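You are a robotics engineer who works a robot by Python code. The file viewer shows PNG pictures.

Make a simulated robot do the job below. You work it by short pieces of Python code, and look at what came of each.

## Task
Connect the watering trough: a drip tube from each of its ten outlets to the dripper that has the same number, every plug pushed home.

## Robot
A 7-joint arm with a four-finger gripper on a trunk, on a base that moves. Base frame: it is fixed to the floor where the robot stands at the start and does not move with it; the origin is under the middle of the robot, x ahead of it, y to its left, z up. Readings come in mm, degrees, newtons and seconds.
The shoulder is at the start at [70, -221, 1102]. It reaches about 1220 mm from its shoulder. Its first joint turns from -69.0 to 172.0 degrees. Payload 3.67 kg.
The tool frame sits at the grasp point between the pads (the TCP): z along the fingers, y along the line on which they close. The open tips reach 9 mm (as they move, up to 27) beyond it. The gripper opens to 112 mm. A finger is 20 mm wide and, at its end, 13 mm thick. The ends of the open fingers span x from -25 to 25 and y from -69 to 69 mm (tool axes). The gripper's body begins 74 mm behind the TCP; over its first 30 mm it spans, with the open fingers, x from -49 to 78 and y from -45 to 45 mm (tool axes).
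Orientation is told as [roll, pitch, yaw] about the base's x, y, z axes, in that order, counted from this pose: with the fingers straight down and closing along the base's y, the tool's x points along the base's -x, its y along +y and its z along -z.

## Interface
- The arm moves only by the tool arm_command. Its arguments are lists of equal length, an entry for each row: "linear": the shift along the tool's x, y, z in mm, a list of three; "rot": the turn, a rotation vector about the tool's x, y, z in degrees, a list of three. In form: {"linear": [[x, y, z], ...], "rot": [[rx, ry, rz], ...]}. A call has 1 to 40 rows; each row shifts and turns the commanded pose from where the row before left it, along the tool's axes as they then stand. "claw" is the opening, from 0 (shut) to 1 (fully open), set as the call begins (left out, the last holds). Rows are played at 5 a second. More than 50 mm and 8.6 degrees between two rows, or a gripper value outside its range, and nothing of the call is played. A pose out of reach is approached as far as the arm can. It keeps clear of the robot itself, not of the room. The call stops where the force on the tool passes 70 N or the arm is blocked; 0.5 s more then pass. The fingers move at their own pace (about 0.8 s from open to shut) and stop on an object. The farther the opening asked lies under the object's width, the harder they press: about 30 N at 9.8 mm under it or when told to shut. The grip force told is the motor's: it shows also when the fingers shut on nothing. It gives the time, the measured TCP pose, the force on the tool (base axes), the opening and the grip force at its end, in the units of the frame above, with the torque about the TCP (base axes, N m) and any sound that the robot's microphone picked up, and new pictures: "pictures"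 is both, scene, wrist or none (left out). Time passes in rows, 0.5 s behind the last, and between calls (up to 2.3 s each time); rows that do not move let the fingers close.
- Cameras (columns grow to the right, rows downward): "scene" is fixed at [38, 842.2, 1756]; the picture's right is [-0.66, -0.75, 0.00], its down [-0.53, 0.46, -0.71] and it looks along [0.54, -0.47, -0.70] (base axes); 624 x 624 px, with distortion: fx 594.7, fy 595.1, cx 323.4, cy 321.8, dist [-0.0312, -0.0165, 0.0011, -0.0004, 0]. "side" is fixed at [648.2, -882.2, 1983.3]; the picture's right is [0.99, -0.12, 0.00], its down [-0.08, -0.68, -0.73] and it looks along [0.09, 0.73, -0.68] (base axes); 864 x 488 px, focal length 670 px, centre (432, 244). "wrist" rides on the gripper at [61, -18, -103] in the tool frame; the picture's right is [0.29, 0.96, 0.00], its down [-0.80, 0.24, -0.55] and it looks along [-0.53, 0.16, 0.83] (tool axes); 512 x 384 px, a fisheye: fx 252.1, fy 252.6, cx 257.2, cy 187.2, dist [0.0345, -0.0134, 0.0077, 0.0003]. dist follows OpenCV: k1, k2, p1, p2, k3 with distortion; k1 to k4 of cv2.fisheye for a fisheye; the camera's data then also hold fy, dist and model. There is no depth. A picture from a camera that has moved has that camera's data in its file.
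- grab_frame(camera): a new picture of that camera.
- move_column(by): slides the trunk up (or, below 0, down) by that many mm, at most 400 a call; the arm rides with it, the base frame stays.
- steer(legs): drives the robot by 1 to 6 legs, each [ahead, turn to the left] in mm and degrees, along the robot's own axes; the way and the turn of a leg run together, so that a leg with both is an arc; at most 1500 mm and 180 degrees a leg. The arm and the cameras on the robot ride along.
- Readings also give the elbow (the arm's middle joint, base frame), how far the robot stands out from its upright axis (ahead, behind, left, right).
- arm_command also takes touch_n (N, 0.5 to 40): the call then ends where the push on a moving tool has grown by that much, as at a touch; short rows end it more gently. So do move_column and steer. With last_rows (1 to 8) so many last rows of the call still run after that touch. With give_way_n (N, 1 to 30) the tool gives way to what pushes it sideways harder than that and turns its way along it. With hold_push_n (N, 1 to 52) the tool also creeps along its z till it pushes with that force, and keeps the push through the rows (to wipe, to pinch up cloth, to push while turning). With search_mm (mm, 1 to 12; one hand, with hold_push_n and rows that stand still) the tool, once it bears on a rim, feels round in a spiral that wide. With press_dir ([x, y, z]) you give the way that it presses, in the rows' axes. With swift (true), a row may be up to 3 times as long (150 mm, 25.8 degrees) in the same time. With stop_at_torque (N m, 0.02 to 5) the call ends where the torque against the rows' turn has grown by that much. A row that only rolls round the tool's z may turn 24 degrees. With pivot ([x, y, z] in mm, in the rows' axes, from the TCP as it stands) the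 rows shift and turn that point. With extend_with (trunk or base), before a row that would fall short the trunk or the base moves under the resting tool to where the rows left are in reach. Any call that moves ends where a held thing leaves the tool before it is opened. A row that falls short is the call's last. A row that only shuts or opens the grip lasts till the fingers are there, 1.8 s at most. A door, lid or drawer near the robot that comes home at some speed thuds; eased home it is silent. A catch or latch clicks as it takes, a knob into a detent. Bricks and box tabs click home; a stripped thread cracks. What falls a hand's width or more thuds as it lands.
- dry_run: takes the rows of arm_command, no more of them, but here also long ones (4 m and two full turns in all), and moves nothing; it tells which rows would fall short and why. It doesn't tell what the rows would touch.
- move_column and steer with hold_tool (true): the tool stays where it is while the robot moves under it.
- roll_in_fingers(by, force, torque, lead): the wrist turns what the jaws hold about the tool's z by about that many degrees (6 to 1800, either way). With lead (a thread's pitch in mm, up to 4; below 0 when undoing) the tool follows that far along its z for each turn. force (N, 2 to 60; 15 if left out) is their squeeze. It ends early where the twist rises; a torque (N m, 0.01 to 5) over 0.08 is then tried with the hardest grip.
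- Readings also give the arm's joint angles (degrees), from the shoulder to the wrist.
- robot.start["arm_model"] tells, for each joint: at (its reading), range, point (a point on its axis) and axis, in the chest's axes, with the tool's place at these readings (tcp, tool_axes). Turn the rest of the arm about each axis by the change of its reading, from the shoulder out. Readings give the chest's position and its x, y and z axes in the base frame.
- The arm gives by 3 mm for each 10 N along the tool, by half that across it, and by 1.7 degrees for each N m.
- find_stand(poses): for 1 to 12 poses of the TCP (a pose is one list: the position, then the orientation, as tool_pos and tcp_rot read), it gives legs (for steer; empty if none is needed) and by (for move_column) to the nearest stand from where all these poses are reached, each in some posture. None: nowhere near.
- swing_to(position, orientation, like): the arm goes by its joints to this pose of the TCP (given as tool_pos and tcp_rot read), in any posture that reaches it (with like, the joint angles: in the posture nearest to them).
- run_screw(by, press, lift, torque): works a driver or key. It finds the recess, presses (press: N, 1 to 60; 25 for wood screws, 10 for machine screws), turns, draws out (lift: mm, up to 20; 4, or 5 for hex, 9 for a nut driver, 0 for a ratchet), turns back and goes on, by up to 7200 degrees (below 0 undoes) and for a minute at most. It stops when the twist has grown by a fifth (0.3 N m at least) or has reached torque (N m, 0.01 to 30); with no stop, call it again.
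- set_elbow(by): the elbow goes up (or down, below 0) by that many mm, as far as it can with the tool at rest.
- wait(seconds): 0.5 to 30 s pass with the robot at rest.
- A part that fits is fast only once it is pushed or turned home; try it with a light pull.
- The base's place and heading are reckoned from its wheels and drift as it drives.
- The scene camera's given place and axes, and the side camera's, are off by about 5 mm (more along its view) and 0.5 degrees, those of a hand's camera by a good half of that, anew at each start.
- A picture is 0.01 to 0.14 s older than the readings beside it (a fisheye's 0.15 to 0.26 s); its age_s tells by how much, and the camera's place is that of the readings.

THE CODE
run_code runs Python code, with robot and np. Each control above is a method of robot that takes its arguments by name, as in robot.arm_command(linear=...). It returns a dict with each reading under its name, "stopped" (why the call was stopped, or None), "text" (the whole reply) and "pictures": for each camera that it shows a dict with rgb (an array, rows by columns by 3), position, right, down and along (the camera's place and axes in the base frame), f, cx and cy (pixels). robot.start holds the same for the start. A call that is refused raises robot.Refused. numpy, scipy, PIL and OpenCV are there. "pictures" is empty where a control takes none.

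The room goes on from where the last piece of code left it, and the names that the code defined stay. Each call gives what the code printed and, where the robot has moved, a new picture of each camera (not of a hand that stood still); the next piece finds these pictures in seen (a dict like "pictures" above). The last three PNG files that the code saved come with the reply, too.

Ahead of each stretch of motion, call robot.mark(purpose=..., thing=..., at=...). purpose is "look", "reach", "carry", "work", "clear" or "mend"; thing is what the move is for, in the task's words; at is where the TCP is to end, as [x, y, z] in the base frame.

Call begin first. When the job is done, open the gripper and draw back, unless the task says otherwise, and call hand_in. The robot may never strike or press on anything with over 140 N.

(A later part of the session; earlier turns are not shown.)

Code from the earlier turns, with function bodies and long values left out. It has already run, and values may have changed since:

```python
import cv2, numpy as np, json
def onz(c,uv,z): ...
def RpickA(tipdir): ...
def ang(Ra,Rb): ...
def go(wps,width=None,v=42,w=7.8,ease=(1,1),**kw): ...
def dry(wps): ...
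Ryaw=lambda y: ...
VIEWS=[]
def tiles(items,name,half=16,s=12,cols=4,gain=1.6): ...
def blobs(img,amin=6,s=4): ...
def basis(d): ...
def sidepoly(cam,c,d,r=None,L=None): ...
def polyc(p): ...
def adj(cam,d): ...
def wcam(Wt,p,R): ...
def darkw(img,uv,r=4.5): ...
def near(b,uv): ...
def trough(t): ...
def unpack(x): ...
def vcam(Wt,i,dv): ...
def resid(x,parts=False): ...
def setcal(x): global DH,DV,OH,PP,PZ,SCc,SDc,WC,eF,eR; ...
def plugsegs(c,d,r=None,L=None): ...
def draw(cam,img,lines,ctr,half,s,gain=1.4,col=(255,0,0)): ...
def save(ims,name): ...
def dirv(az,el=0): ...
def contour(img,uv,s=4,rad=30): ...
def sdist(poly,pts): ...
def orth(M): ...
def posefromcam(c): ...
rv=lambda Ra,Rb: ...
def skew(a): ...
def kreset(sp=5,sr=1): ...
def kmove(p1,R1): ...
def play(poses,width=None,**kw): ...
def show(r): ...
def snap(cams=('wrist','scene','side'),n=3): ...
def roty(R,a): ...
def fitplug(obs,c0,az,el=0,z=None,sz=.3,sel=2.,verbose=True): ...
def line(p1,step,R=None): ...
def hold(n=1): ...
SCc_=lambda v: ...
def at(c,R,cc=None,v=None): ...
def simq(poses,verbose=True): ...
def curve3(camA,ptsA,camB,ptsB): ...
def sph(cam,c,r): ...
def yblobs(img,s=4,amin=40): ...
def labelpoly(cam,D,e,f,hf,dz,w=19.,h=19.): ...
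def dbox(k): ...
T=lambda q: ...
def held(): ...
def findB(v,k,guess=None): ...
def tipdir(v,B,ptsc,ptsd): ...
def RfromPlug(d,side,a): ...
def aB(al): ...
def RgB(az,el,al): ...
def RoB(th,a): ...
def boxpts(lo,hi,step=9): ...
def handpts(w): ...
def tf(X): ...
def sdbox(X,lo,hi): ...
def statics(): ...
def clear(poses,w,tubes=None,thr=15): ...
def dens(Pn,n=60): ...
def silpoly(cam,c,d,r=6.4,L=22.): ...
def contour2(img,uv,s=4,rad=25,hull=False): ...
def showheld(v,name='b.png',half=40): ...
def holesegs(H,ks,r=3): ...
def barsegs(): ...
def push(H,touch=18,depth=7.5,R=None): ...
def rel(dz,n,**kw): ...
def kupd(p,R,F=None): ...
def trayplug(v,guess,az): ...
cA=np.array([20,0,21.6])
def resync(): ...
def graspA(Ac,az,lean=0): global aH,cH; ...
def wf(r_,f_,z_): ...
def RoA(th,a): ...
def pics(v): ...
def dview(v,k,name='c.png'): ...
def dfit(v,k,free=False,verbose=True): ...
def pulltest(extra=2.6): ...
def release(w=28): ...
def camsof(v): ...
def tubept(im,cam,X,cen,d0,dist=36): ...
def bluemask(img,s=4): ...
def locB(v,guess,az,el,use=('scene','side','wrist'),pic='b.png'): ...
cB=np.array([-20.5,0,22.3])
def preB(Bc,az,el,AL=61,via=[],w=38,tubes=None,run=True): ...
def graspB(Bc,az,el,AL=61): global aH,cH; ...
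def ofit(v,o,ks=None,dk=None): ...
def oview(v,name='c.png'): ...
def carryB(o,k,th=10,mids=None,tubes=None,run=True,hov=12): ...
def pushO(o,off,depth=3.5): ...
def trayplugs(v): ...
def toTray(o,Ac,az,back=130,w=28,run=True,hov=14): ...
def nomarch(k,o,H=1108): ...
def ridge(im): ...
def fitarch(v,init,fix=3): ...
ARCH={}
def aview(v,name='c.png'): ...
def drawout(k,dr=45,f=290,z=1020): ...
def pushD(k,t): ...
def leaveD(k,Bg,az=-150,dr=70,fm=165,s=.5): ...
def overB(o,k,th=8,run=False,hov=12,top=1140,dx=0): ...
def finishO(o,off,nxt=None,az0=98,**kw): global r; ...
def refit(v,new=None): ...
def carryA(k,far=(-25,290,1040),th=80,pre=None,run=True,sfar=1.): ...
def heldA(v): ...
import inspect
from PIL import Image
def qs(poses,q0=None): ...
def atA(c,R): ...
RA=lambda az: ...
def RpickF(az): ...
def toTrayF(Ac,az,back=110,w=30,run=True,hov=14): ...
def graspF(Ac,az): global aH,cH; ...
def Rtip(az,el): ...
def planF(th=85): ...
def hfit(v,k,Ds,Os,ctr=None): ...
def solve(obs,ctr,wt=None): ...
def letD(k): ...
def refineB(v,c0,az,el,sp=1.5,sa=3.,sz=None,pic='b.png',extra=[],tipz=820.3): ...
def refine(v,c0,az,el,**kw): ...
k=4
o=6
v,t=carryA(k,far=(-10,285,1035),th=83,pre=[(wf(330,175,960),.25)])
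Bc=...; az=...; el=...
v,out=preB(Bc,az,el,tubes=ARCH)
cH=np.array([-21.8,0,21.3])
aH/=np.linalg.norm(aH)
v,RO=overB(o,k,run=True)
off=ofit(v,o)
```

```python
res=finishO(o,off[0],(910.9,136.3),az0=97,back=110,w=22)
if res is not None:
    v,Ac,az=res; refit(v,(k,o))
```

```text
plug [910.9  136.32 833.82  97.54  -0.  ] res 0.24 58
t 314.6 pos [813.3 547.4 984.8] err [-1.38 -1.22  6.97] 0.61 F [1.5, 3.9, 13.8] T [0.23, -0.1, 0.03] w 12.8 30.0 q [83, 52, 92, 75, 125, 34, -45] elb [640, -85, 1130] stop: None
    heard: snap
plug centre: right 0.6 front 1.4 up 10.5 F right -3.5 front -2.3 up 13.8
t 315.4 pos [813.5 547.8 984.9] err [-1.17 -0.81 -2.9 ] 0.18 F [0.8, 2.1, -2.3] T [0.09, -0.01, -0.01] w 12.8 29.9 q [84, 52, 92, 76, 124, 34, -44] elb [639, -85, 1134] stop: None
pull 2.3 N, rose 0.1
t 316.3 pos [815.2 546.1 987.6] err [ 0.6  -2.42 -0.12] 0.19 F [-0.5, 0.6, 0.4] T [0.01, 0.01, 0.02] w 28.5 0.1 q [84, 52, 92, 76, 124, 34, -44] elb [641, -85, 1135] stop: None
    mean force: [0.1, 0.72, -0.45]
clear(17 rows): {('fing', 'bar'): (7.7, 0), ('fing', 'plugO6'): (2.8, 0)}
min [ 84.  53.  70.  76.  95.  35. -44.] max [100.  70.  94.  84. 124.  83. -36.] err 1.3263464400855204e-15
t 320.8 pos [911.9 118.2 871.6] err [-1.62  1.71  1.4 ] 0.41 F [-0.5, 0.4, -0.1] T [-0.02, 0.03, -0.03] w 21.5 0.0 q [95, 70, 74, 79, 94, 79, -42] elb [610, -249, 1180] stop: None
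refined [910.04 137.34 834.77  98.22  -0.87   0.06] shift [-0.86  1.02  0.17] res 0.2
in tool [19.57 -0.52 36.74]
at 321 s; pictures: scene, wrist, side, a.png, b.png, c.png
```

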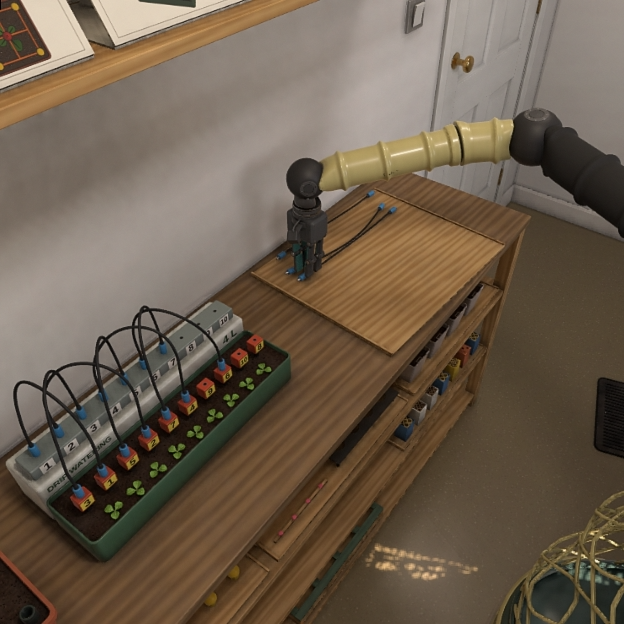

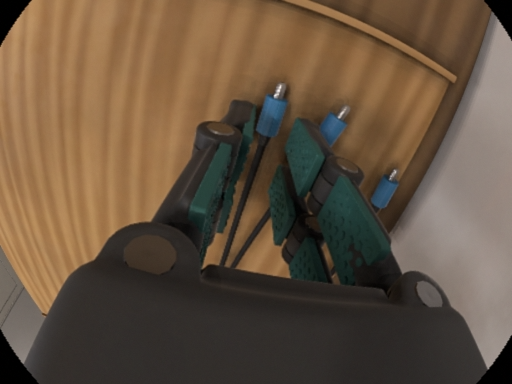

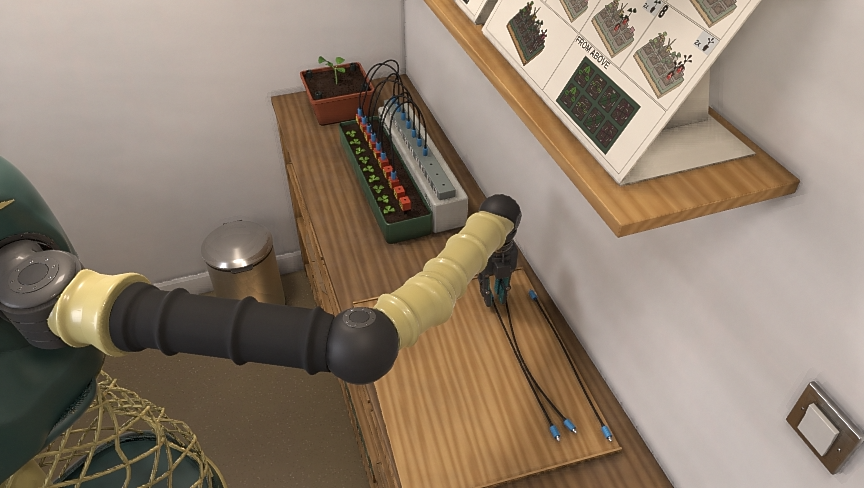

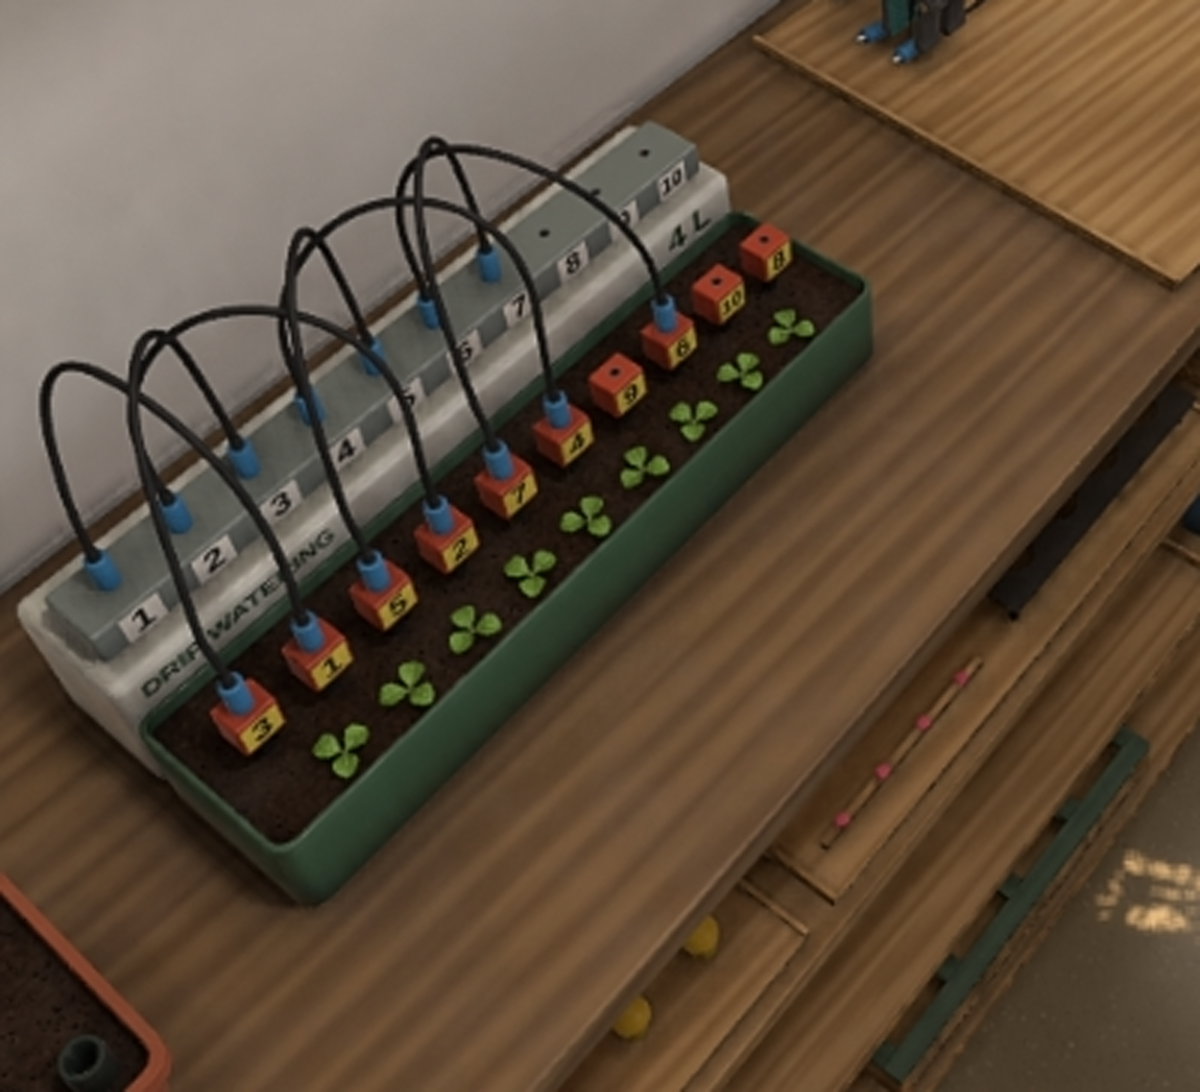

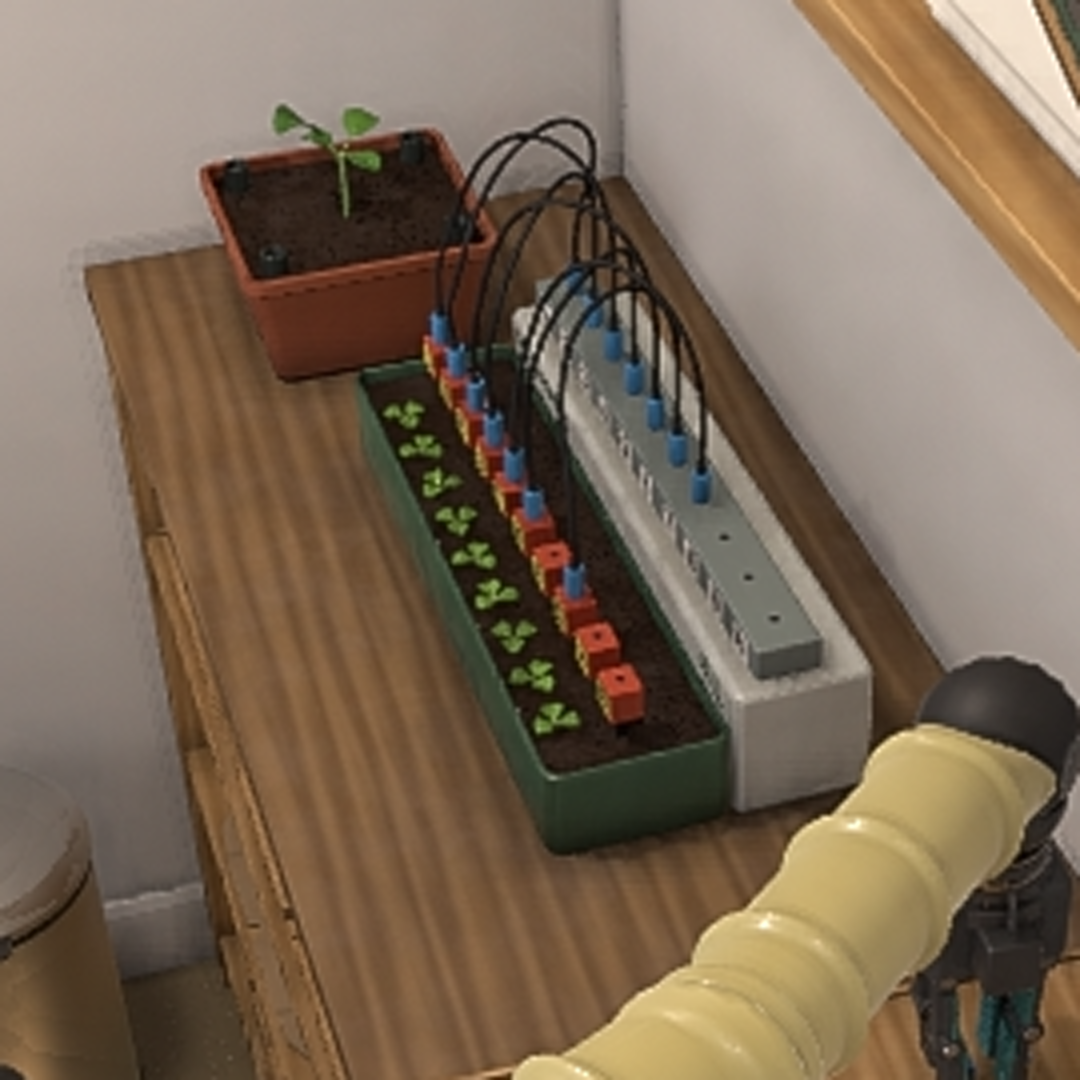

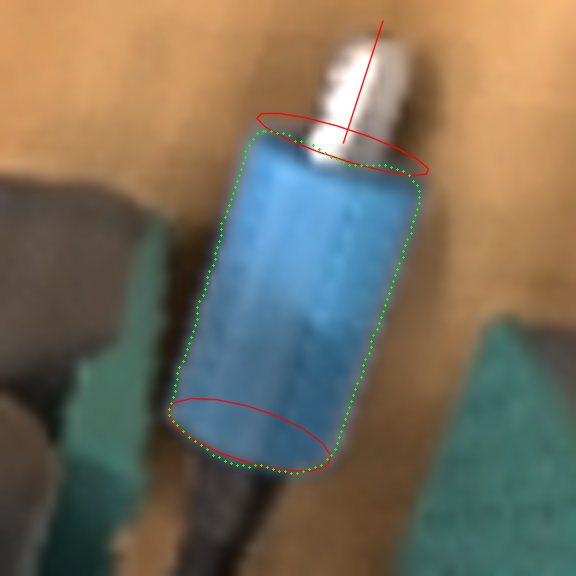

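```python
Rg=RpickA(dirv(az));pg=np.r_[Ac[:2],834.6]-Rg@cA
for uv in [(333,126),(268,215),(250,240),(235,264)]:
    X=onz(v['wc'],np.array(uv,float),833.5);print(uv,(Rg.T@(X-pg)).round(1))
Image.fromarray(v['wrist']['rgb'][70:290,200:420]).resize((1100,1100),Image.BICUBIC).save('a.png')
```

```text
(333, 126) [23.7 37.6 22.7]
(268, 215) [-51.4  20.1  22.7]
(250, 240) [-79.6  14.3  22.7]
(235, 264) [-112.     9.4   22.7]
at 321 s; pictures: a.png
```

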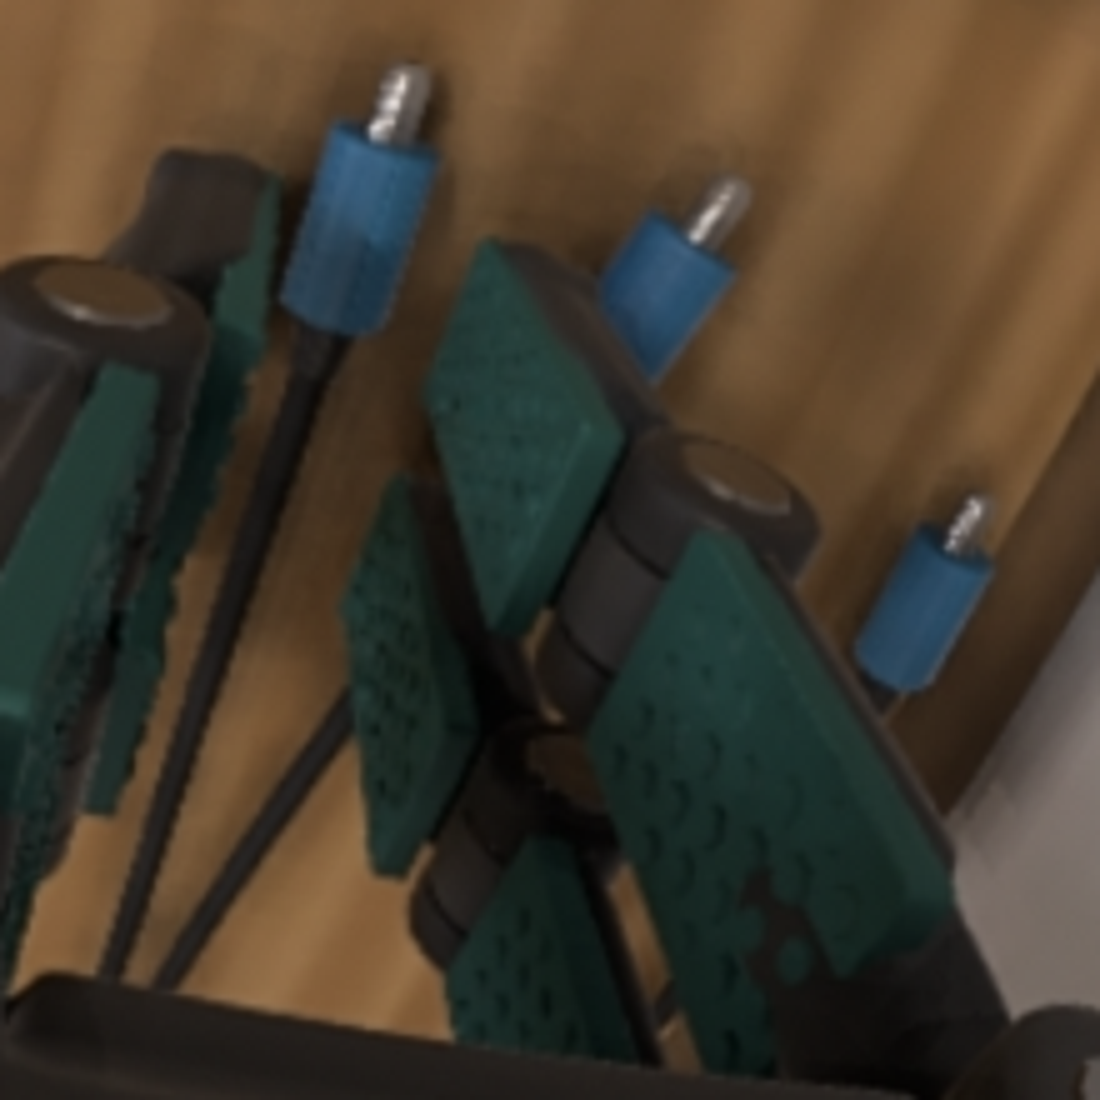

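```python
graspA(Ac-1.3*Rg[:,1],az)
hx=heldA(VIEWS[-1]);print(hx,cH)
if abs(hx-cH[0])<2.5: cH[0]=hx
k=9;o=7
kwA=dict(far=(-15,205,1010),th=84,pre=[(wf(385,110,945),.18)],sfar=.68)
carryA(k,run=False,**kwA)
```

```text
t 322.0 pos [911.5 116.7 856.8] err [-0.12 -0.66  0.6 ] 0.2 F [-0.3, -0.1, 0.3] T [0.0, 0.04, 0.03] w 21.5 0.2 q [94, 70, 73, 79, 94, 78, -43] elb [612, -251, 1180] stop: None
refined [909.8  137.12 834.95  98.24  -0.26  -0.01] shift [ 1.05 -0.04  0.35] res 0.41
in tool [19.79  0.65 21.27] [ 1. -0.  0.]
t 322.6 pos [911.5 116.9 857.2] err [-0.46 -0.53  0.99] 0.03 F [0.5, 0.5, -1.0] T [-0.01, -0.01, -0.04] w 12.9 29.7 q [94, 70, 73, 78, 94, 78, -43] elb [612, -251, 1180] stop: None
    mean force: [-0.15, -0.1, -0.05]
19.500000000000096 [19.79  0.   21.27]
clear(27 rows): {('fing', 'table'): (8.8, 0)}
min [ 95.  19.  13.  79.  18.  78. -43.] max [126.  73.  73. 128.  94. 105. -15.] err 1.1368683772161603e-15
every row is in reach
at 323 s; pictures: scene, wrist, side, b.png
```

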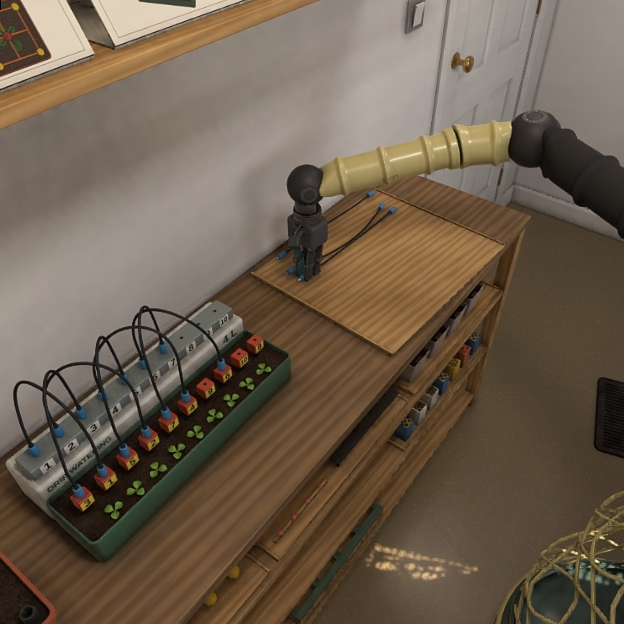

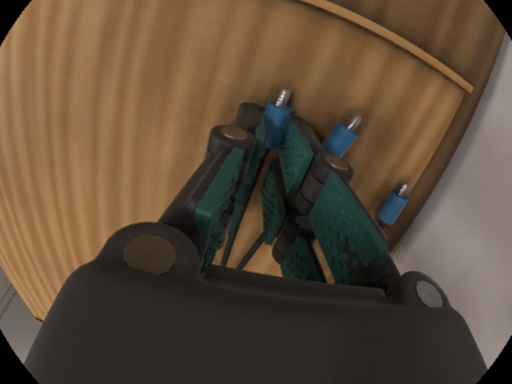

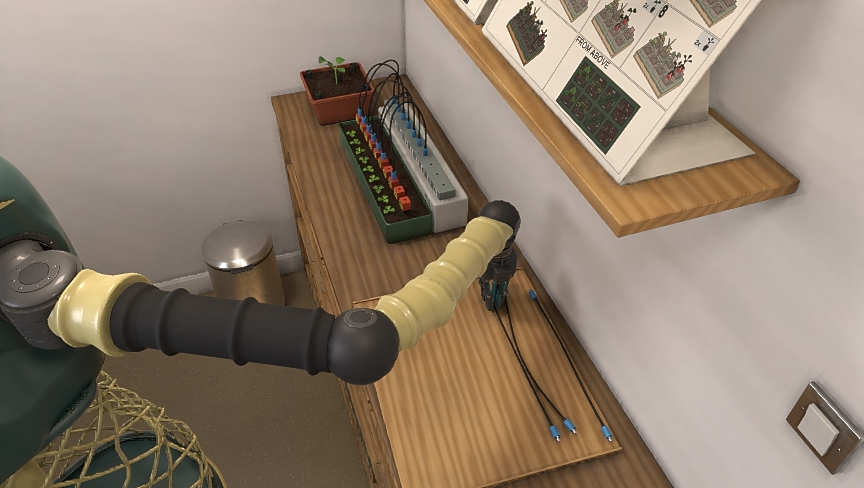

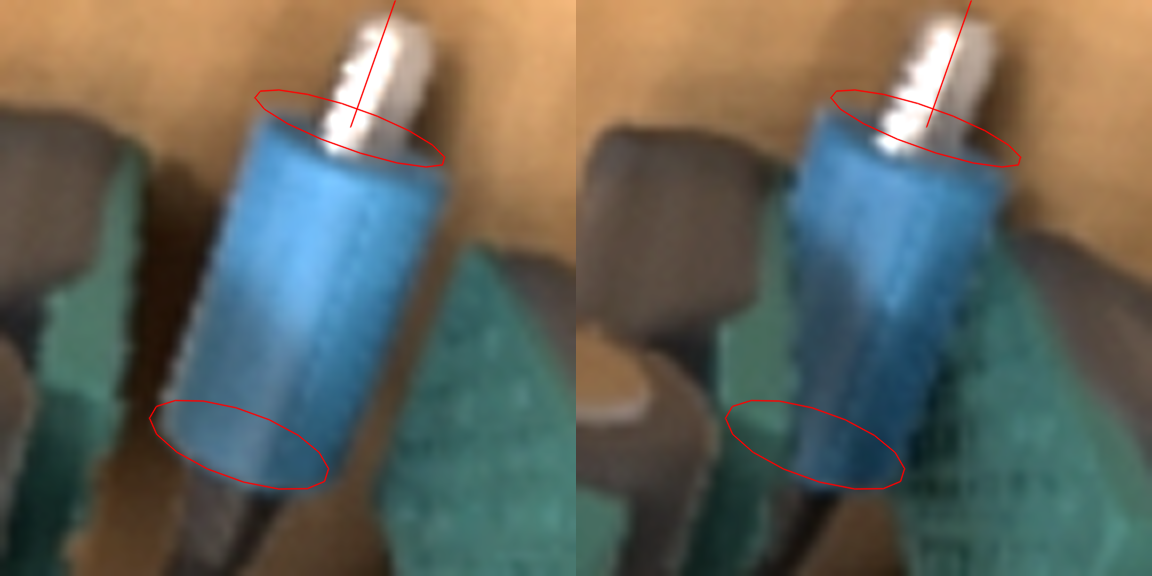

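```python
v,t=carryA(k,**kwA)
b=blobs(v['side']['rgb'],10);b=[tf(onz(SDc,q[:2],835)) for q in b];print([q.round() for q in b if q[0]>250])
```

```text
clear(27 rows): {('fing', 'table'): (8.8, 0)}
min [ 95.  19.  13.  79.  18.  78. -43.] max [126.  73.  73. 128.  94. 105. -15.] err 1.1368683772161603e-15
every row is in reach
t 329.1 pos [720.  392.5 972. ] err [-2.19 -0.18  0.61] 0.27 F [-0.1, -0.1, 0.7] T [0.01, -0.03, 0.05] w 12.9 29.9 q [123, 21, 13, 116, 18, 90, -24] elb [539, 114, 1408] stop: None
labels [7, 8, 9] offset right 0.72 front -0.91 up -0.47 [ 0.26  0.02 -0.1   0.3   0.02] res 0.12
B? [array([432.,  57., 835.])]
[array([ 500., -144.,  835.]), array([432.,  57., 835.]), array([ 533., -202.,  835.]), array([ 869., -115.,  835.]), array([ 906., -176.,  835.])]
at 329 s; pictures: scene, wrist, side, a.png, b.png, c.png
```

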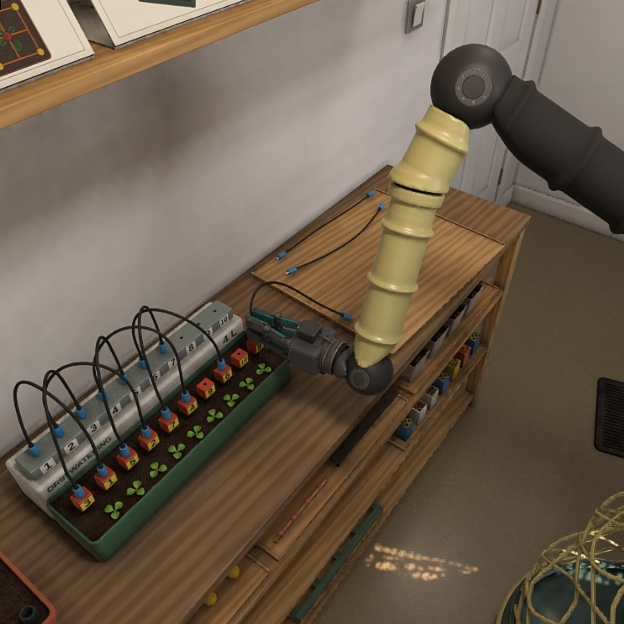

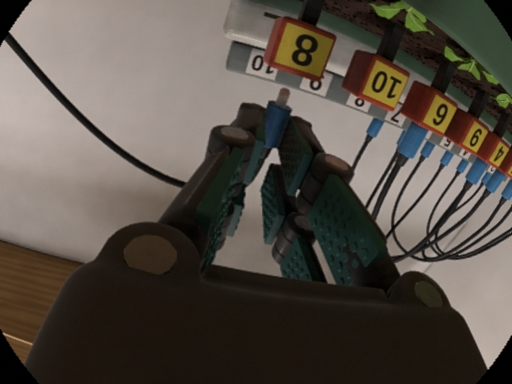

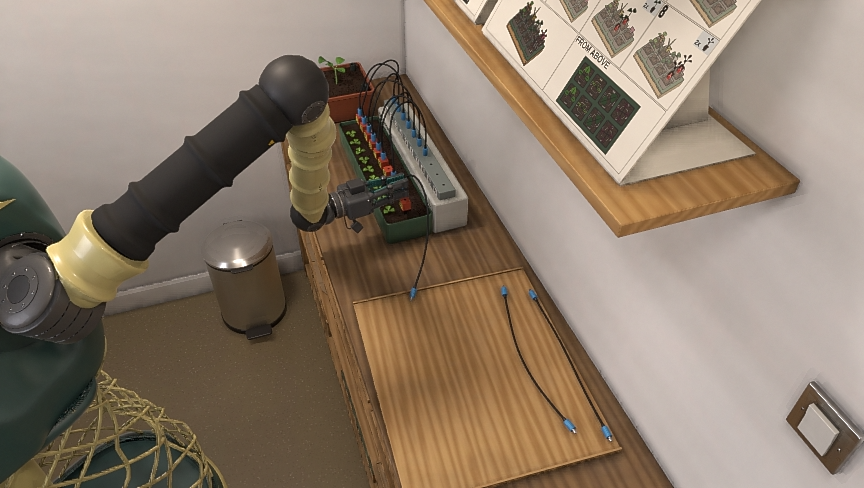

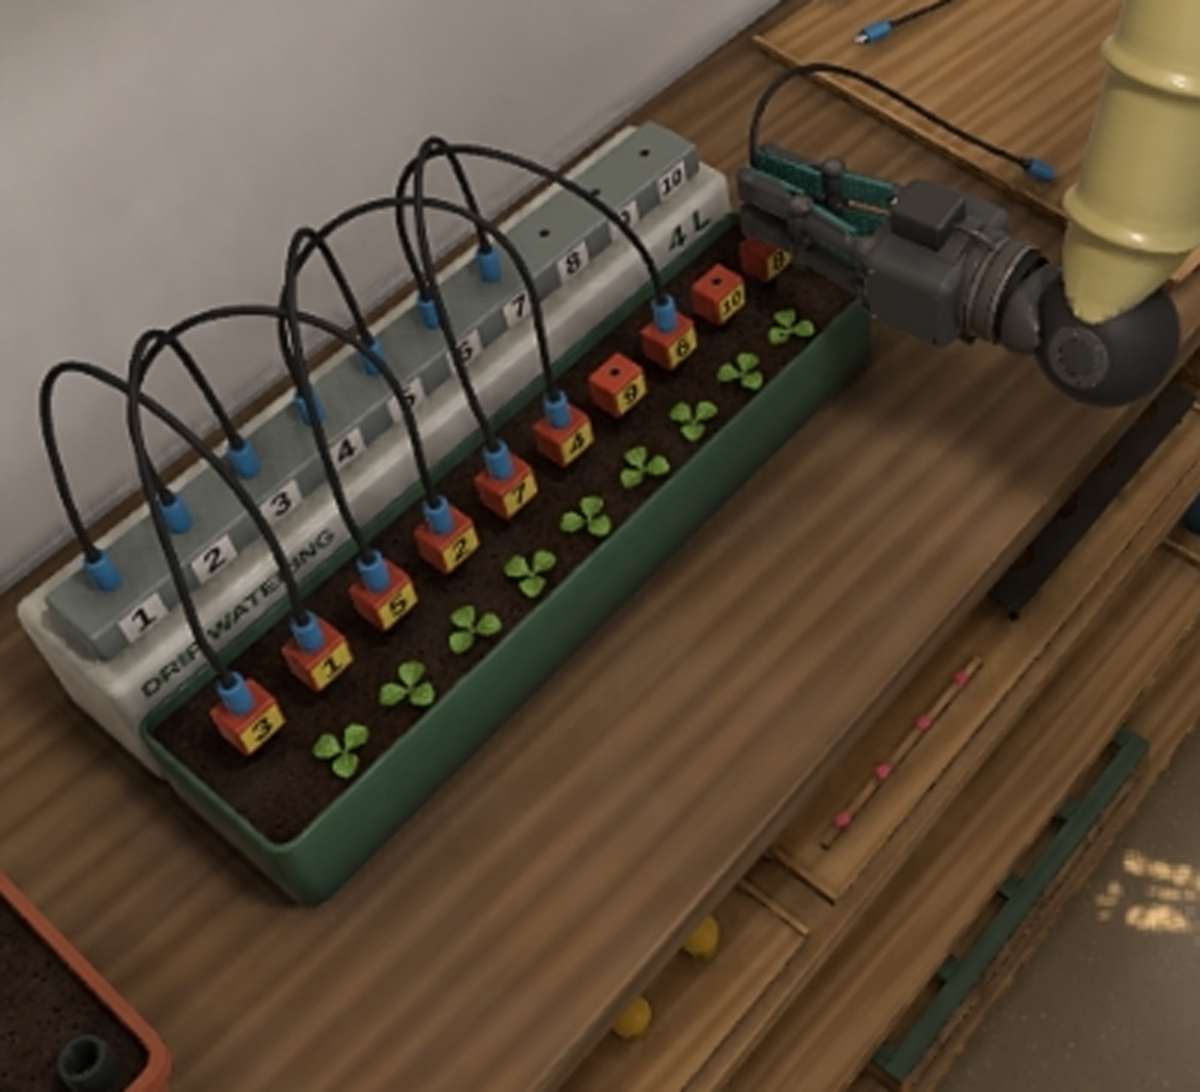

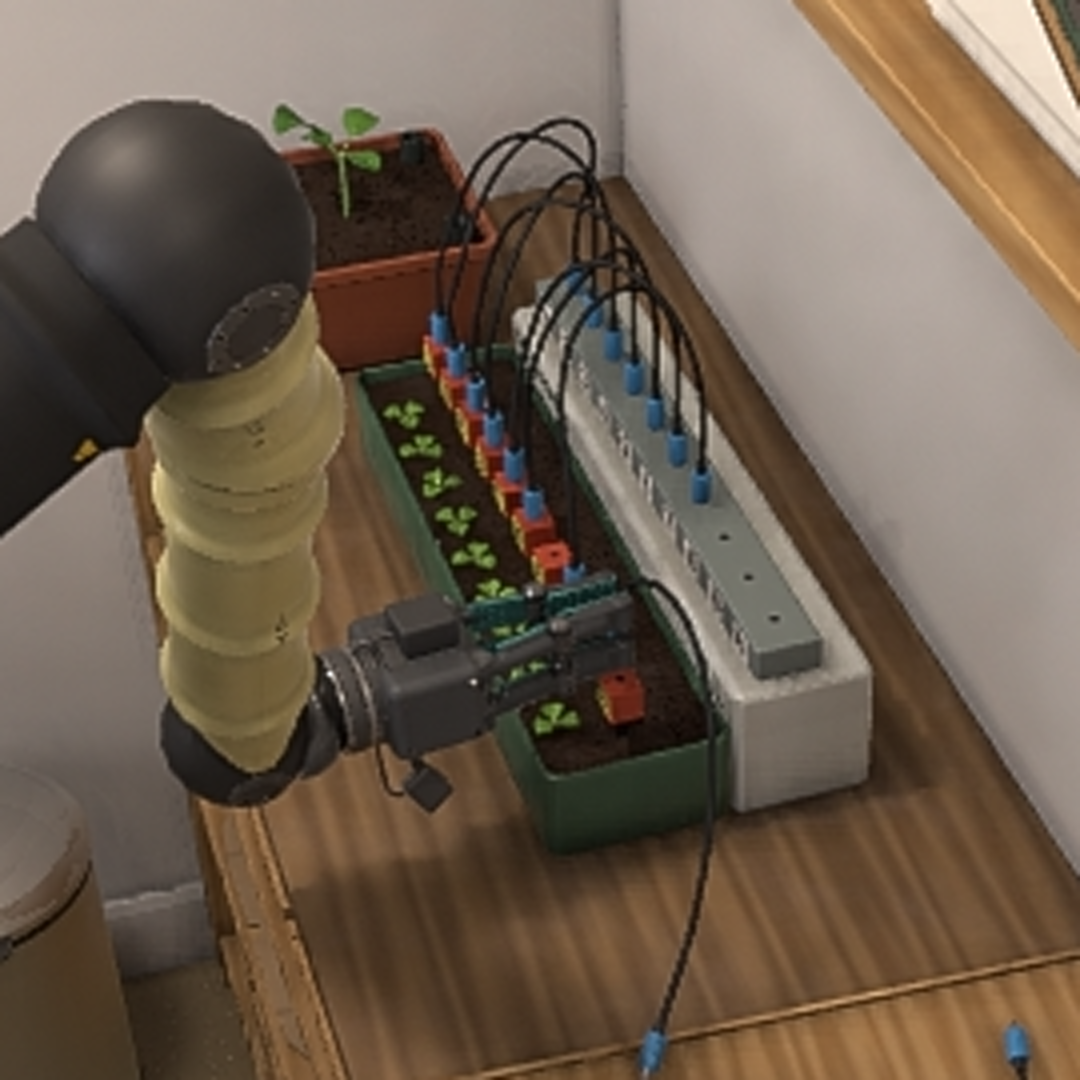

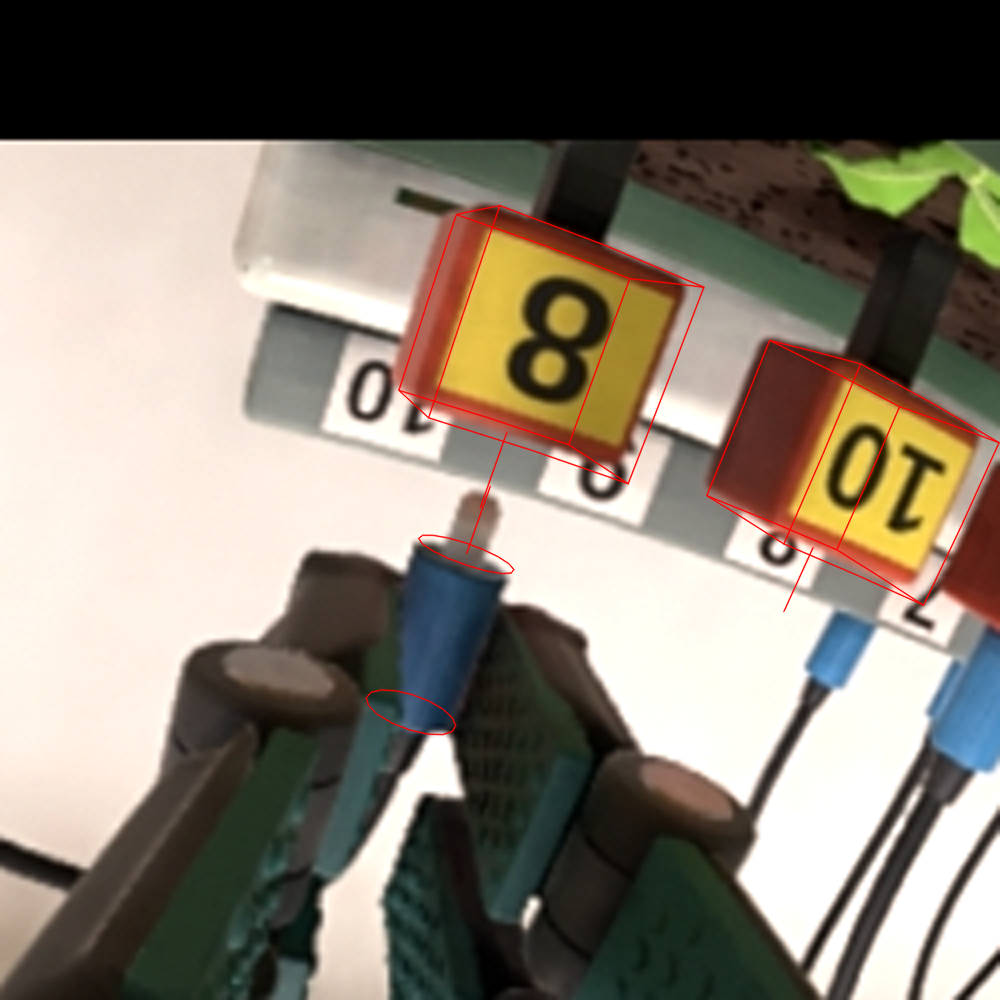

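```python
src=inspect.getsource(locB).replace("pic='b.png'):","pic='b.png',tipz=822,stz=2.5):").replace("(p[2]+20*d[2]-822)/2.5","(p[2]+20*d[2]-tipz)/stz")
exec(src)
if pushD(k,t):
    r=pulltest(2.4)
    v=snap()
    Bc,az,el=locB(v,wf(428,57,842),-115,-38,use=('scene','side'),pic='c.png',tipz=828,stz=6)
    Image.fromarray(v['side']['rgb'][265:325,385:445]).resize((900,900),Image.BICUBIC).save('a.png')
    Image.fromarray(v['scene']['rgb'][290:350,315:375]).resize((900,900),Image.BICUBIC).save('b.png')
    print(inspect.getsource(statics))
```

```text
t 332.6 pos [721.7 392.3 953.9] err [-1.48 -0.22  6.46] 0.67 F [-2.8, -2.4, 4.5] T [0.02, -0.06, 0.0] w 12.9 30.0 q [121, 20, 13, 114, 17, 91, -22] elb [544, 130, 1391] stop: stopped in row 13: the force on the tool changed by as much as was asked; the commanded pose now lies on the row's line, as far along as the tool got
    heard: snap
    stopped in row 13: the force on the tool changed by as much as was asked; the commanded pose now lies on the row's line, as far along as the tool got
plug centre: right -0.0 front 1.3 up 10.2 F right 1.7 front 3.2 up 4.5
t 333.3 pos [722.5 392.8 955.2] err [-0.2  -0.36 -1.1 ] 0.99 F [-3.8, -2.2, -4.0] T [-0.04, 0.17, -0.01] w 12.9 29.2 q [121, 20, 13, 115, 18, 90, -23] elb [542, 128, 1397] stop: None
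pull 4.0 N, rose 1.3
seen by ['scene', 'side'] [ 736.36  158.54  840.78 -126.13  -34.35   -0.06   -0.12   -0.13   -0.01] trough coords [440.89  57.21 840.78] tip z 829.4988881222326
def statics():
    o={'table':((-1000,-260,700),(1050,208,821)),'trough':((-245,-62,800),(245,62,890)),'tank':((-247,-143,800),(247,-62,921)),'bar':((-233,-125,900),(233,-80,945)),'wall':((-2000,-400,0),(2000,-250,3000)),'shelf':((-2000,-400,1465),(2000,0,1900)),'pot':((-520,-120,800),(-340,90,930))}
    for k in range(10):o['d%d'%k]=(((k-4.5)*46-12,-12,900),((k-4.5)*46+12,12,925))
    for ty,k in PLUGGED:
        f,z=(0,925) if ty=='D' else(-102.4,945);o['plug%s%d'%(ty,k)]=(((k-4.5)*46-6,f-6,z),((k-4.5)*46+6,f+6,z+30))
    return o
at 333 s; pictures: scene, wrist, side, c.png, a.png, b.png
```

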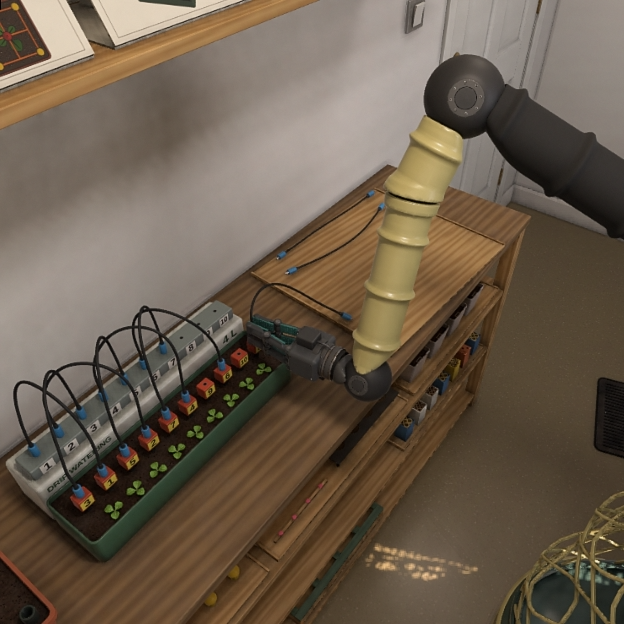

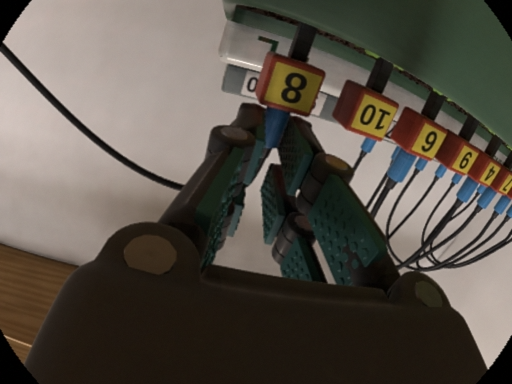

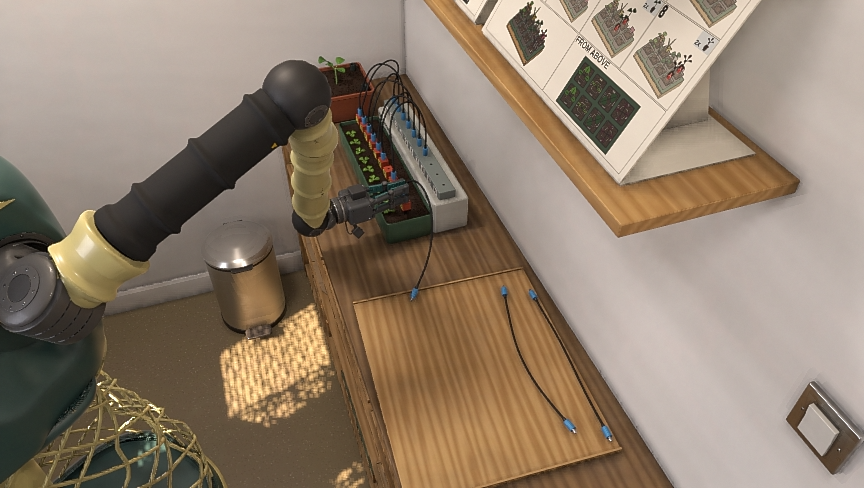

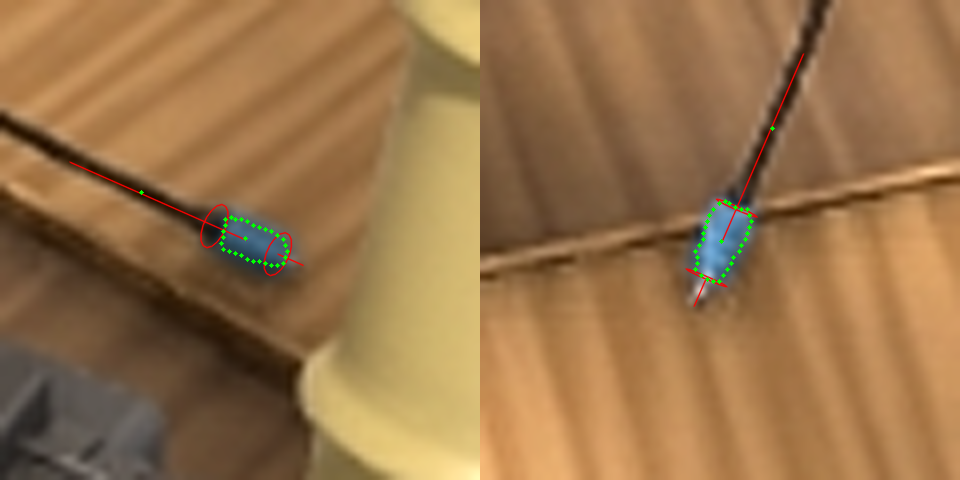

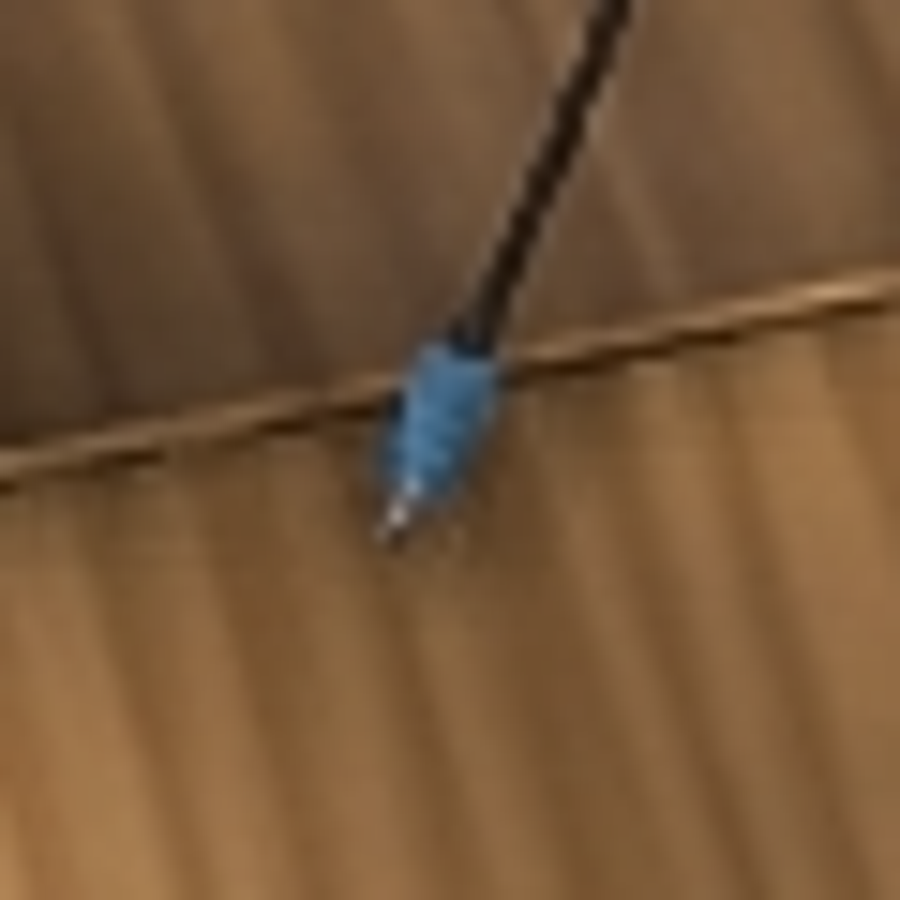

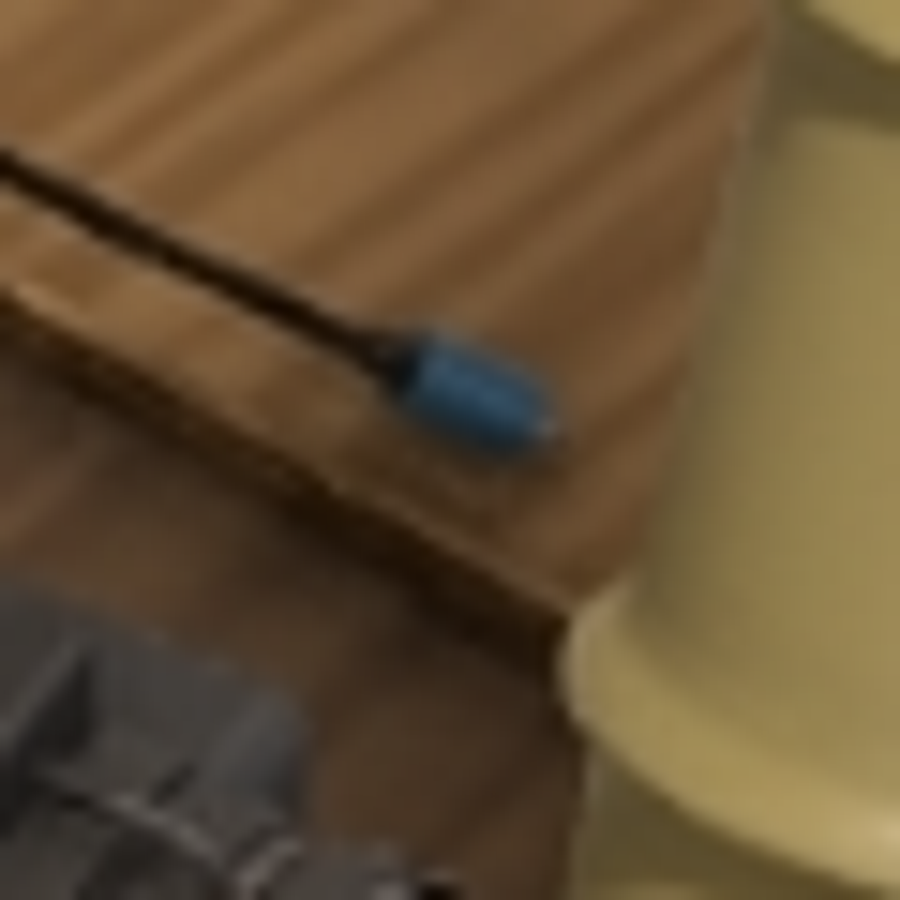

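```python
Image.fromarray(v['side']['rgb'][255:285,507:537]).resize((900,900),Image.BICUBIC).save('a.png')
Image.fromarray(v['scene']['rgb'][258:288,238:268]).resize((900,900),Image.BICUBIC).save('b.png')
for AL in (61,66):
    Rg=RgB(az,el,AL);pg=Bc-Rg@cB
    for w_ in (38,25,13):
        H=handpts(w_)['fing'];X=tf(pg+H@Rg.T);m=(X[:,0]>412)&(X[:,0]<432)
        print(AL,w_,'lowest',X[:,2].min().round(1),'lowest over rim',X[m,2].min().round(1))
```

```text
61 38 lowest 836.2 lowest over rim 836.2
61 25 lowest 836.2 lowest over rim 836.2
61 13 lowest 836.2 lowest over rim 836.2
66 38 lowest 835.8 lowest over rim 835.8
66 25 lowest 835.8 lowest over rim 835.8
66 13 lowest 835.8 lowest over rim 835.8
at 333 s; pictures: a.png, b.png
```

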